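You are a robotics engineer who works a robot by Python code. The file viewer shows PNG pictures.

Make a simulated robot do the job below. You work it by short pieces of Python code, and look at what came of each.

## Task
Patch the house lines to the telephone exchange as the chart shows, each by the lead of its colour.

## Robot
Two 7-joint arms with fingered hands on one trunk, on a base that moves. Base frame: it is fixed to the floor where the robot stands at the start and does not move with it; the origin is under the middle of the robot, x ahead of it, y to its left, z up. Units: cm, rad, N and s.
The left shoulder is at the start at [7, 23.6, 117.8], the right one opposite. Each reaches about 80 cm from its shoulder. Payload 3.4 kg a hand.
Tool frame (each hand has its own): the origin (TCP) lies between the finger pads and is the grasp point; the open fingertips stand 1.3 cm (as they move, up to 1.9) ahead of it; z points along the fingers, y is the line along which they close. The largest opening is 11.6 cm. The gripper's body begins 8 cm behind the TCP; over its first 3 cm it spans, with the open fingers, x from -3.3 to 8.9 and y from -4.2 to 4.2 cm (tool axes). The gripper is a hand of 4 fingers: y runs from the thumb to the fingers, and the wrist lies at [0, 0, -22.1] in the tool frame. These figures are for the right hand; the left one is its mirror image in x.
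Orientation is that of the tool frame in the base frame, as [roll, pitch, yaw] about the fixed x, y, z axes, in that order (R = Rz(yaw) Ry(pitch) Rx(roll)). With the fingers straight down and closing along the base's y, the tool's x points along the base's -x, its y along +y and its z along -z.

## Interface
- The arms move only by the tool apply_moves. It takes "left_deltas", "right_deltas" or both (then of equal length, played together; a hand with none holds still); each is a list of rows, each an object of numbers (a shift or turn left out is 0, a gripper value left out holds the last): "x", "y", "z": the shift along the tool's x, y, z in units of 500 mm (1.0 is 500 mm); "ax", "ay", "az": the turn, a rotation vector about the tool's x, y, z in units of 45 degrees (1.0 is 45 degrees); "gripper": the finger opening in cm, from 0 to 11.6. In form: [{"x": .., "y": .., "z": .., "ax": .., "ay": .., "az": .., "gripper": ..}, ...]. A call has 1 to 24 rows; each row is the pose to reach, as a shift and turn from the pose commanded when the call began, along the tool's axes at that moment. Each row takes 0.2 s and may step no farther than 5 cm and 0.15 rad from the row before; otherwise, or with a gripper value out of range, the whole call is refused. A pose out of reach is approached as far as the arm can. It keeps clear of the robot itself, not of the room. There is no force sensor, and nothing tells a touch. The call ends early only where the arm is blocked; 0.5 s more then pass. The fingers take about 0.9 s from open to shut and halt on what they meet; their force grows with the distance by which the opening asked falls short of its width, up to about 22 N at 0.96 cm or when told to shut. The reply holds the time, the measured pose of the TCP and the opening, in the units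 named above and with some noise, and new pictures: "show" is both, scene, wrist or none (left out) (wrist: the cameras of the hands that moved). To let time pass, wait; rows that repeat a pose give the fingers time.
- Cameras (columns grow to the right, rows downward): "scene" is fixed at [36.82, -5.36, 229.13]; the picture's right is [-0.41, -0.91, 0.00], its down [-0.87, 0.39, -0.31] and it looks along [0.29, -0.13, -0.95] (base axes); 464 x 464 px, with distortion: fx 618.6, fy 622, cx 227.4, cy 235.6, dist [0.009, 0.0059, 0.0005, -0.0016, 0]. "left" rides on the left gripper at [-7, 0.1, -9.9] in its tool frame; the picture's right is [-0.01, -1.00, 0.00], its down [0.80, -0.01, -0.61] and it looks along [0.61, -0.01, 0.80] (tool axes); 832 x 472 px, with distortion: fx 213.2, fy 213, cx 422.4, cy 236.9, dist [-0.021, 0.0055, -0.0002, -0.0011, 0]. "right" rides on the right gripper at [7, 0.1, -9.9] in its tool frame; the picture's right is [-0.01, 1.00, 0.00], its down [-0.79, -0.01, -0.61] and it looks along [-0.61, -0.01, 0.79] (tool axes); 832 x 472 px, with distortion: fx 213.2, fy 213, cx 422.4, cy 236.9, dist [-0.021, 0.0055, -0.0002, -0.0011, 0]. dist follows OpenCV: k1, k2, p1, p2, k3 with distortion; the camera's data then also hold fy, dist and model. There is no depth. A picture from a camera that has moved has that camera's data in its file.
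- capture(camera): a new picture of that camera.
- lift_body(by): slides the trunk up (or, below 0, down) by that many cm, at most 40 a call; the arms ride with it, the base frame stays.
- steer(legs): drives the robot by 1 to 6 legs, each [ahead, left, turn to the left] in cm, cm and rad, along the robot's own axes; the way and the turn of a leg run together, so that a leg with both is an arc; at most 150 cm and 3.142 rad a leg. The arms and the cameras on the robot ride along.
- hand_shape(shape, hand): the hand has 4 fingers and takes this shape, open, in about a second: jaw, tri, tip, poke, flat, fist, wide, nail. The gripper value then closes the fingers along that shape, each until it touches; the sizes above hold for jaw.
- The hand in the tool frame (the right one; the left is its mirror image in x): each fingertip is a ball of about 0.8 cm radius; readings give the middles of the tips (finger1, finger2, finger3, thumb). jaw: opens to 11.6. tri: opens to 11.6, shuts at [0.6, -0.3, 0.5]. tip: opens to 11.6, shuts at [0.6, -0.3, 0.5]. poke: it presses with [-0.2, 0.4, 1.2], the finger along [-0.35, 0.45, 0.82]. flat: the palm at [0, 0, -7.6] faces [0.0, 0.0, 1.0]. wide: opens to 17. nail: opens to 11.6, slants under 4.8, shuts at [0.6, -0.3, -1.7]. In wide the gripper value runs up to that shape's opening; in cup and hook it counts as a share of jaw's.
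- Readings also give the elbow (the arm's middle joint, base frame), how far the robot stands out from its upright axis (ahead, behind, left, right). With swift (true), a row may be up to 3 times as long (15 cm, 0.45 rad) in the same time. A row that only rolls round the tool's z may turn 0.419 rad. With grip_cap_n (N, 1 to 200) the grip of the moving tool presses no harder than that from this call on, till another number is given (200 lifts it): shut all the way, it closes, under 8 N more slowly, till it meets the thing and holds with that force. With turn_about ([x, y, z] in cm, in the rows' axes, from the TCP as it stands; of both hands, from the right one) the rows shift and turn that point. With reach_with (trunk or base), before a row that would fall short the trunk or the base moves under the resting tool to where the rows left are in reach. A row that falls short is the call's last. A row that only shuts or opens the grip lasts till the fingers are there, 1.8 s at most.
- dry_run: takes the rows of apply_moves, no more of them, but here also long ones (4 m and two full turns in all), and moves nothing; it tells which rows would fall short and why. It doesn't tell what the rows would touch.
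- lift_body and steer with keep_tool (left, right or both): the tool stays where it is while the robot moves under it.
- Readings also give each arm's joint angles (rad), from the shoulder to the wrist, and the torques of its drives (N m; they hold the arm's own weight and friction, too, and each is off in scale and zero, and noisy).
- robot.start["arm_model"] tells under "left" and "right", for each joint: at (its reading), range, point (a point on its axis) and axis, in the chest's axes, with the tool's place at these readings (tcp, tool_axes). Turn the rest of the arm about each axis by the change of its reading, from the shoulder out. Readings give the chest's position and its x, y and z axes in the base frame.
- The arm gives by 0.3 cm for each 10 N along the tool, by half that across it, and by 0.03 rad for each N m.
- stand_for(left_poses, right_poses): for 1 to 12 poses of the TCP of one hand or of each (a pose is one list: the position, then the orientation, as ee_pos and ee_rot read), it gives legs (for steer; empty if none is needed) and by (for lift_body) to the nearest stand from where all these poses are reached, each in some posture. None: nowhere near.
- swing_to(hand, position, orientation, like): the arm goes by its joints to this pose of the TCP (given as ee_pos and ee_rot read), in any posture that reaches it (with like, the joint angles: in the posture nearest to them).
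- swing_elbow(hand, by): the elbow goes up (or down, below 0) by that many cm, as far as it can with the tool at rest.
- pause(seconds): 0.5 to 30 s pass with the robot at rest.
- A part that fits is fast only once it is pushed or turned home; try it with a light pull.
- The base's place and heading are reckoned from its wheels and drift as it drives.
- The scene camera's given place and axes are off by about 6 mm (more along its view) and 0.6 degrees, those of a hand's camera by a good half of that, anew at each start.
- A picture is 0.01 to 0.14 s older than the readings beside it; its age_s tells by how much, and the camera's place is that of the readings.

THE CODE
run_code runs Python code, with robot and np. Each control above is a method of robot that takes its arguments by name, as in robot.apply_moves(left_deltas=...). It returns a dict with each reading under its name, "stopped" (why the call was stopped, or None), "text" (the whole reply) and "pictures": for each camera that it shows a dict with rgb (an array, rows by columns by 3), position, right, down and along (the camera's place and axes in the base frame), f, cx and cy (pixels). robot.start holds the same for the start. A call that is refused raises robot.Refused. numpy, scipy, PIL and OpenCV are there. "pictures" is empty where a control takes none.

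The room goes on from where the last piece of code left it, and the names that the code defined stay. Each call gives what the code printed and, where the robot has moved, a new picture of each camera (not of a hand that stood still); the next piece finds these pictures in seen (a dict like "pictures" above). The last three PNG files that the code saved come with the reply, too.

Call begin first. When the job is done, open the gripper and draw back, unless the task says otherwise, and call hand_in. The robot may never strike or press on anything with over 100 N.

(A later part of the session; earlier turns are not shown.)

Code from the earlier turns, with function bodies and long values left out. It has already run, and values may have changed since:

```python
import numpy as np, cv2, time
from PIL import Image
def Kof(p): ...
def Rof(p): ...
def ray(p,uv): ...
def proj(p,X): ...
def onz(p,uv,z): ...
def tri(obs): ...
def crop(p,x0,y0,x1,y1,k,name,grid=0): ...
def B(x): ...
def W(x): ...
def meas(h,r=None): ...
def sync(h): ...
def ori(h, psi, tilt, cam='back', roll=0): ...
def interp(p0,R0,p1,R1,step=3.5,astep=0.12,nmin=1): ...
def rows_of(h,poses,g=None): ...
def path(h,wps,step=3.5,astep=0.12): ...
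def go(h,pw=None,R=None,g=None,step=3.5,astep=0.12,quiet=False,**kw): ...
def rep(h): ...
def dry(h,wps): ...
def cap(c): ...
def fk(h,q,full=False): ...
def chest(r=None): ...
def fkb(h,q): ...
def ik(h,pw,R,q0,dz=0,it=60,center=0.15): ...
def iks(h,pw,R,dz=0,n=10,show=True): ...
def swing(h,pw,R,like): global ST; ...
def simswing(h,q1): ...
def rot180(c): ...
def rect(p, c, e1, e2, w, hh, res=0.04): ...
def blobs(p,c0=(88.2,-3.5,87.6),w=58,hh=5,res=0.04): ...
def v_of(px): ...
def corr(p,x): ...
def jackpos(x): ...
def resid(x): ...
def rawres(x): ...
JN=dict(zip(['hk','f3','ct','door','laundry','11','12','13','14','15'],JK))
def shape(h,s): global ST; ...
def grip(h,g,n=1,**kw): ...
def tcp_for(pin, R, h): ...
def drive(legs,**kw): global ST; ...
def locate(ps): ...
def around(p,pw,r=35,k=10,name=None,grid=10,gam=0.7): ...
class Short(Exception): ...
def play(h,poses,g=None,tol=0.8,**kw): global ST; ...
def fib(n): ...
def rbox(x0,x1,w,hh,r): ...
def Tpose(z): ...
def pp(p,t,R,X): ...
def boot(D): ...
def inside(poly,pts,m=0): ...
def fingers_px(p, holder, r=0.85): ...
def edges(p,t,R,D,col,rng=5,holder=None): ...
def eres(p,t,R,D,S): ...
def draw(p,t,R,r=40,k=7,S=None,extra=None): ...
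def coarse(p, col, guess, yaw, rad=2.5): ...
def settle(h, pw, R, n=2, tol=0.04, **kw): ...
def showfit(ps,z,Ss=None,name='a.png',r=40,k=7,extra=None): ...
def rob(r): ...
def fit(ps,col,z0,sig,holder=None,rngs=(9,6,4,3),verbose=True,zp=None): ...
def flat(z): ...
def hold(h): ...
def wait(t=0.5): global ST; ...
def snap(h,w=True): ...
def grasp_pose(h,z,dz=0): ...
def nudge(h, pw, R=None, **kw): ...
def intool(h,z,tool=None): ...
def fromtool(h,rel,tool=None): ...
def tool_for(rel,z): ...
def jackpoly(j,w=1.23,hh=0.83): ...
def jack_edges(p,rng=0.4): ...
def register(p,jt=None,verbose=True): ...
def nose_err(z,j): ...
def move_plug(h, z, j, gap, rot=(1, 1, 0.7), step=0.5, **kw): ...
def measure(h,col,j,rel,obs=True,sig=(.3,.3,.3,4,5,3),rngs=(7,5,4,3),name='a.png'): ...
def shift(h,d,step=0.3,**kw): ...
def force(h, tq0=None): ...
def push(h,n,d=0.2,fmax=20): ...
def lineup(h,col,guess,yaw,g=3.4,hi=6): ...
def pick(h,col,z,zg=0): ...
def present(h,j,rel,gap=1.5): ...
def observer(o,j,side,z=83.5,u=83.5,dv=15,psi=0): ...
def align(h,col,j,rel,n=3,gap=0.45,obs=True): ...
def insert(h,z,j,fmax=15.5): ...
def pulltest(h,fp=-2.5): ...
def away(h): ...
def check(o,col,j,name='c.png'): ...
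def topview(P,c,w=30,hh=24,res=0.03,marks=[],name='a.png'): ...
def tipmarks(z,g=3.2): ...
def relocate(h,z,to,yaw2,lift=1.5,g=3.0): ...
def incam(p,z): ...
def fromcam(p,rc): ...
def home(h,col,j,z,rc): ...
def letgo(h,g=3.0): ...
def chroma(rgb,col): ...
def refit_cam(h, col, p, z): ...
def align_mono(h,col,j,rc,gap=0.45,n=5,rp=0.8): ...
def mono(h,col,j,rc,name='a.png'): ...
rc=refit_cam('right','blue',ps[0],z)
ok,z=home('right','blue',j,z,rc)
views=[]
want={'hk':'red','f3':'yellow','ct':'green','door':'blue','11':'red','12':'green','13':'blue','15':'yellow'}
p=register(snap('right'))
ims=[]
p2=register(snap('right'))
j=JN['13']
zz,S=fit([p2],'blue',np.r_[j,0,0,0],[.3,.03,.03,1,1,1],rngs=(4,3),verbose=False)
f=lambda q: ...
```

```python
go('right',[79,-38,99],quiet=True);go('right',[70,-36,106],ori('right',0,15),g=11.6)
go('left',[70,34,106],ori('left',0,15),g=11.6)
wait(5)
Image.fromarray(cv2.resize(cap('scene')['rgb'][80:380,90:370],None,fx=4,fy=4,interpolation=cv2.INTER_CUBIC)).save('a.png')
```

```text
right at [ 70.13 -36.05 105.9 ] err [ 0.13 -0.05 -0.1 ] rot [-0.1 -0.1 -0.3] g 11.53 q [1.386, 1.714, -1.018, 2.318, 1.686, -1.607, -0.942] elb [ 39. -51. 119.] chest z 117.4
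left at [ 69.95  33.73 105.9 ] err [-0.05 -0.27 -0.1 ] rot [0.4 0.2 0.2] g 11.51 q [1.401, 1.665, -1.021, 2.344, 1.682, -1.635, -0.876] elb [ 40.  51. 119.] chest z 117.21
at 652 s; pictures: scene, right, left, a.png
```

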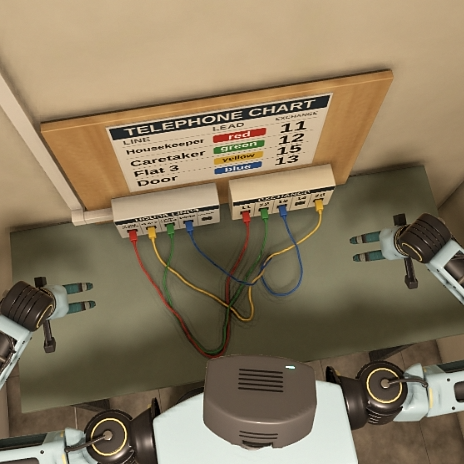

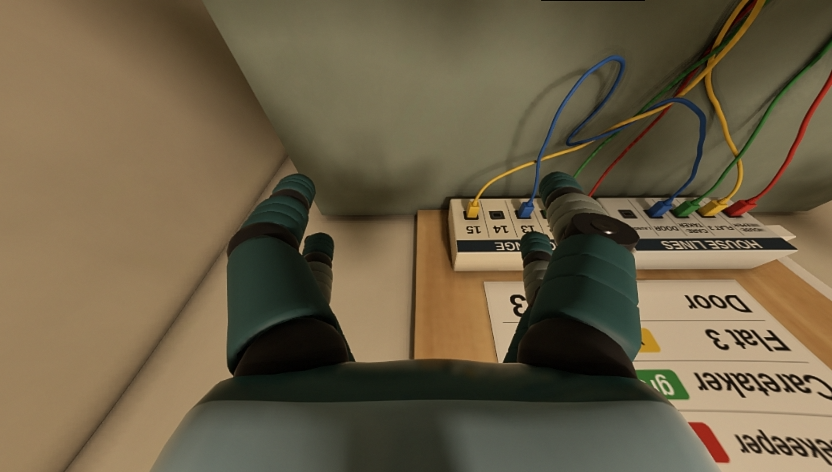

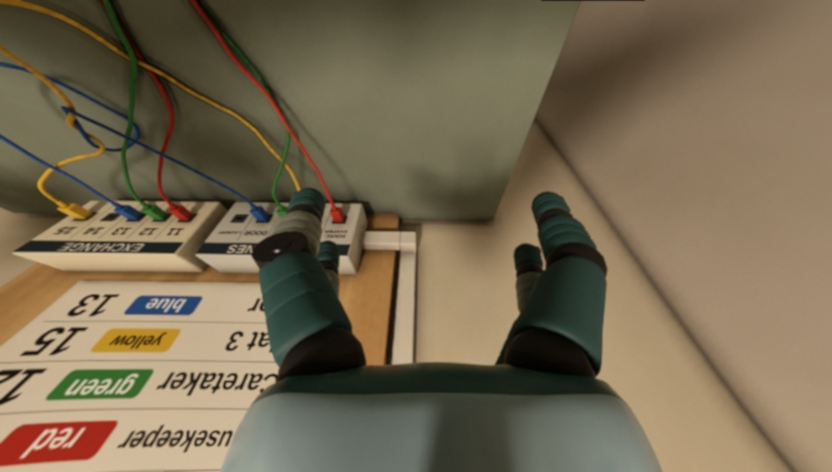

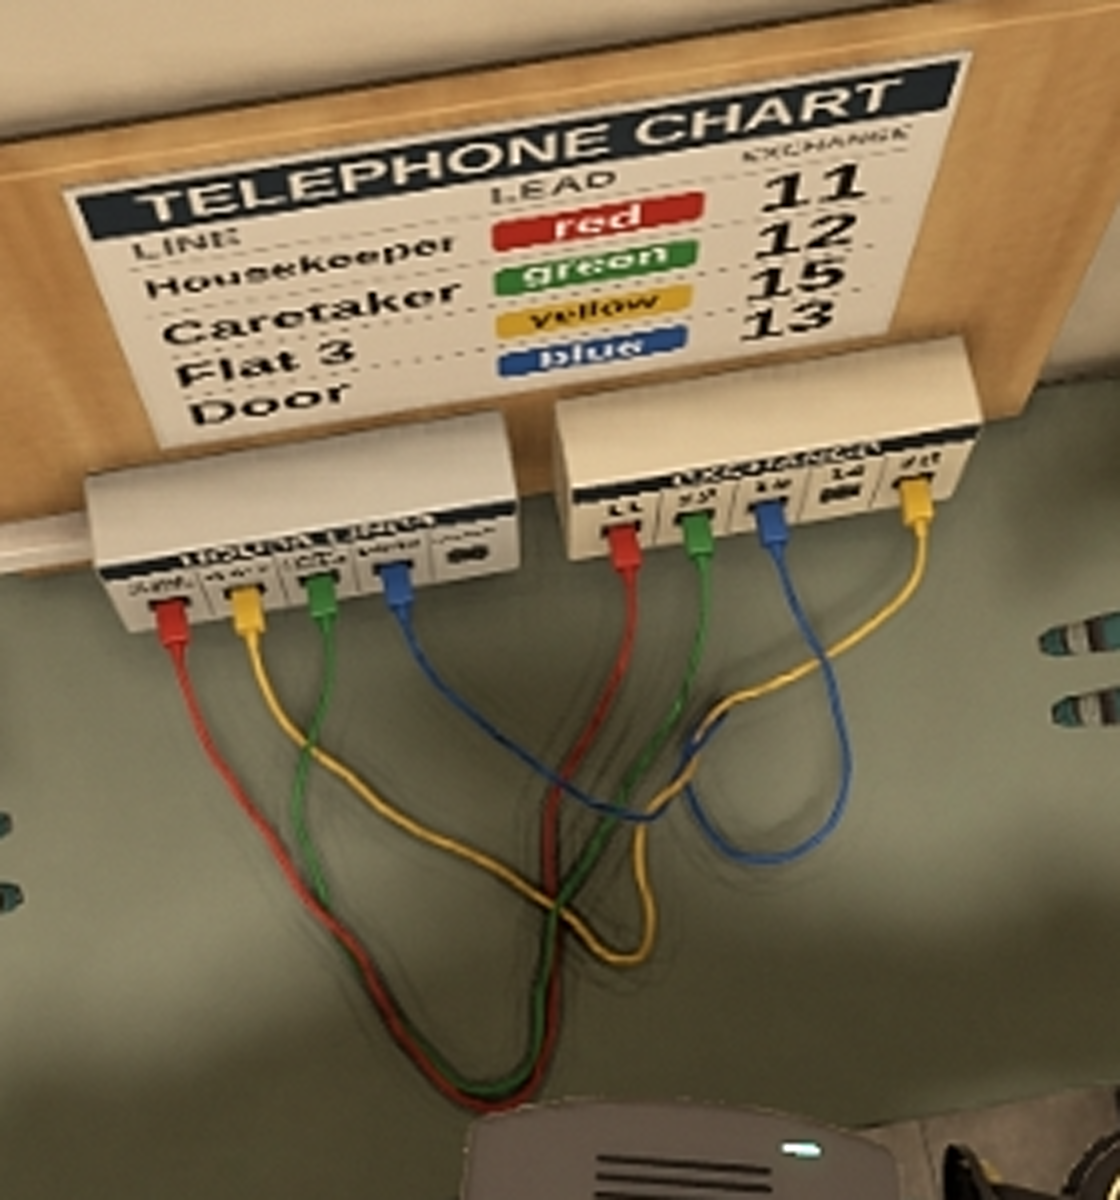

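Request:
hand_in()

```text
Handed in.
```

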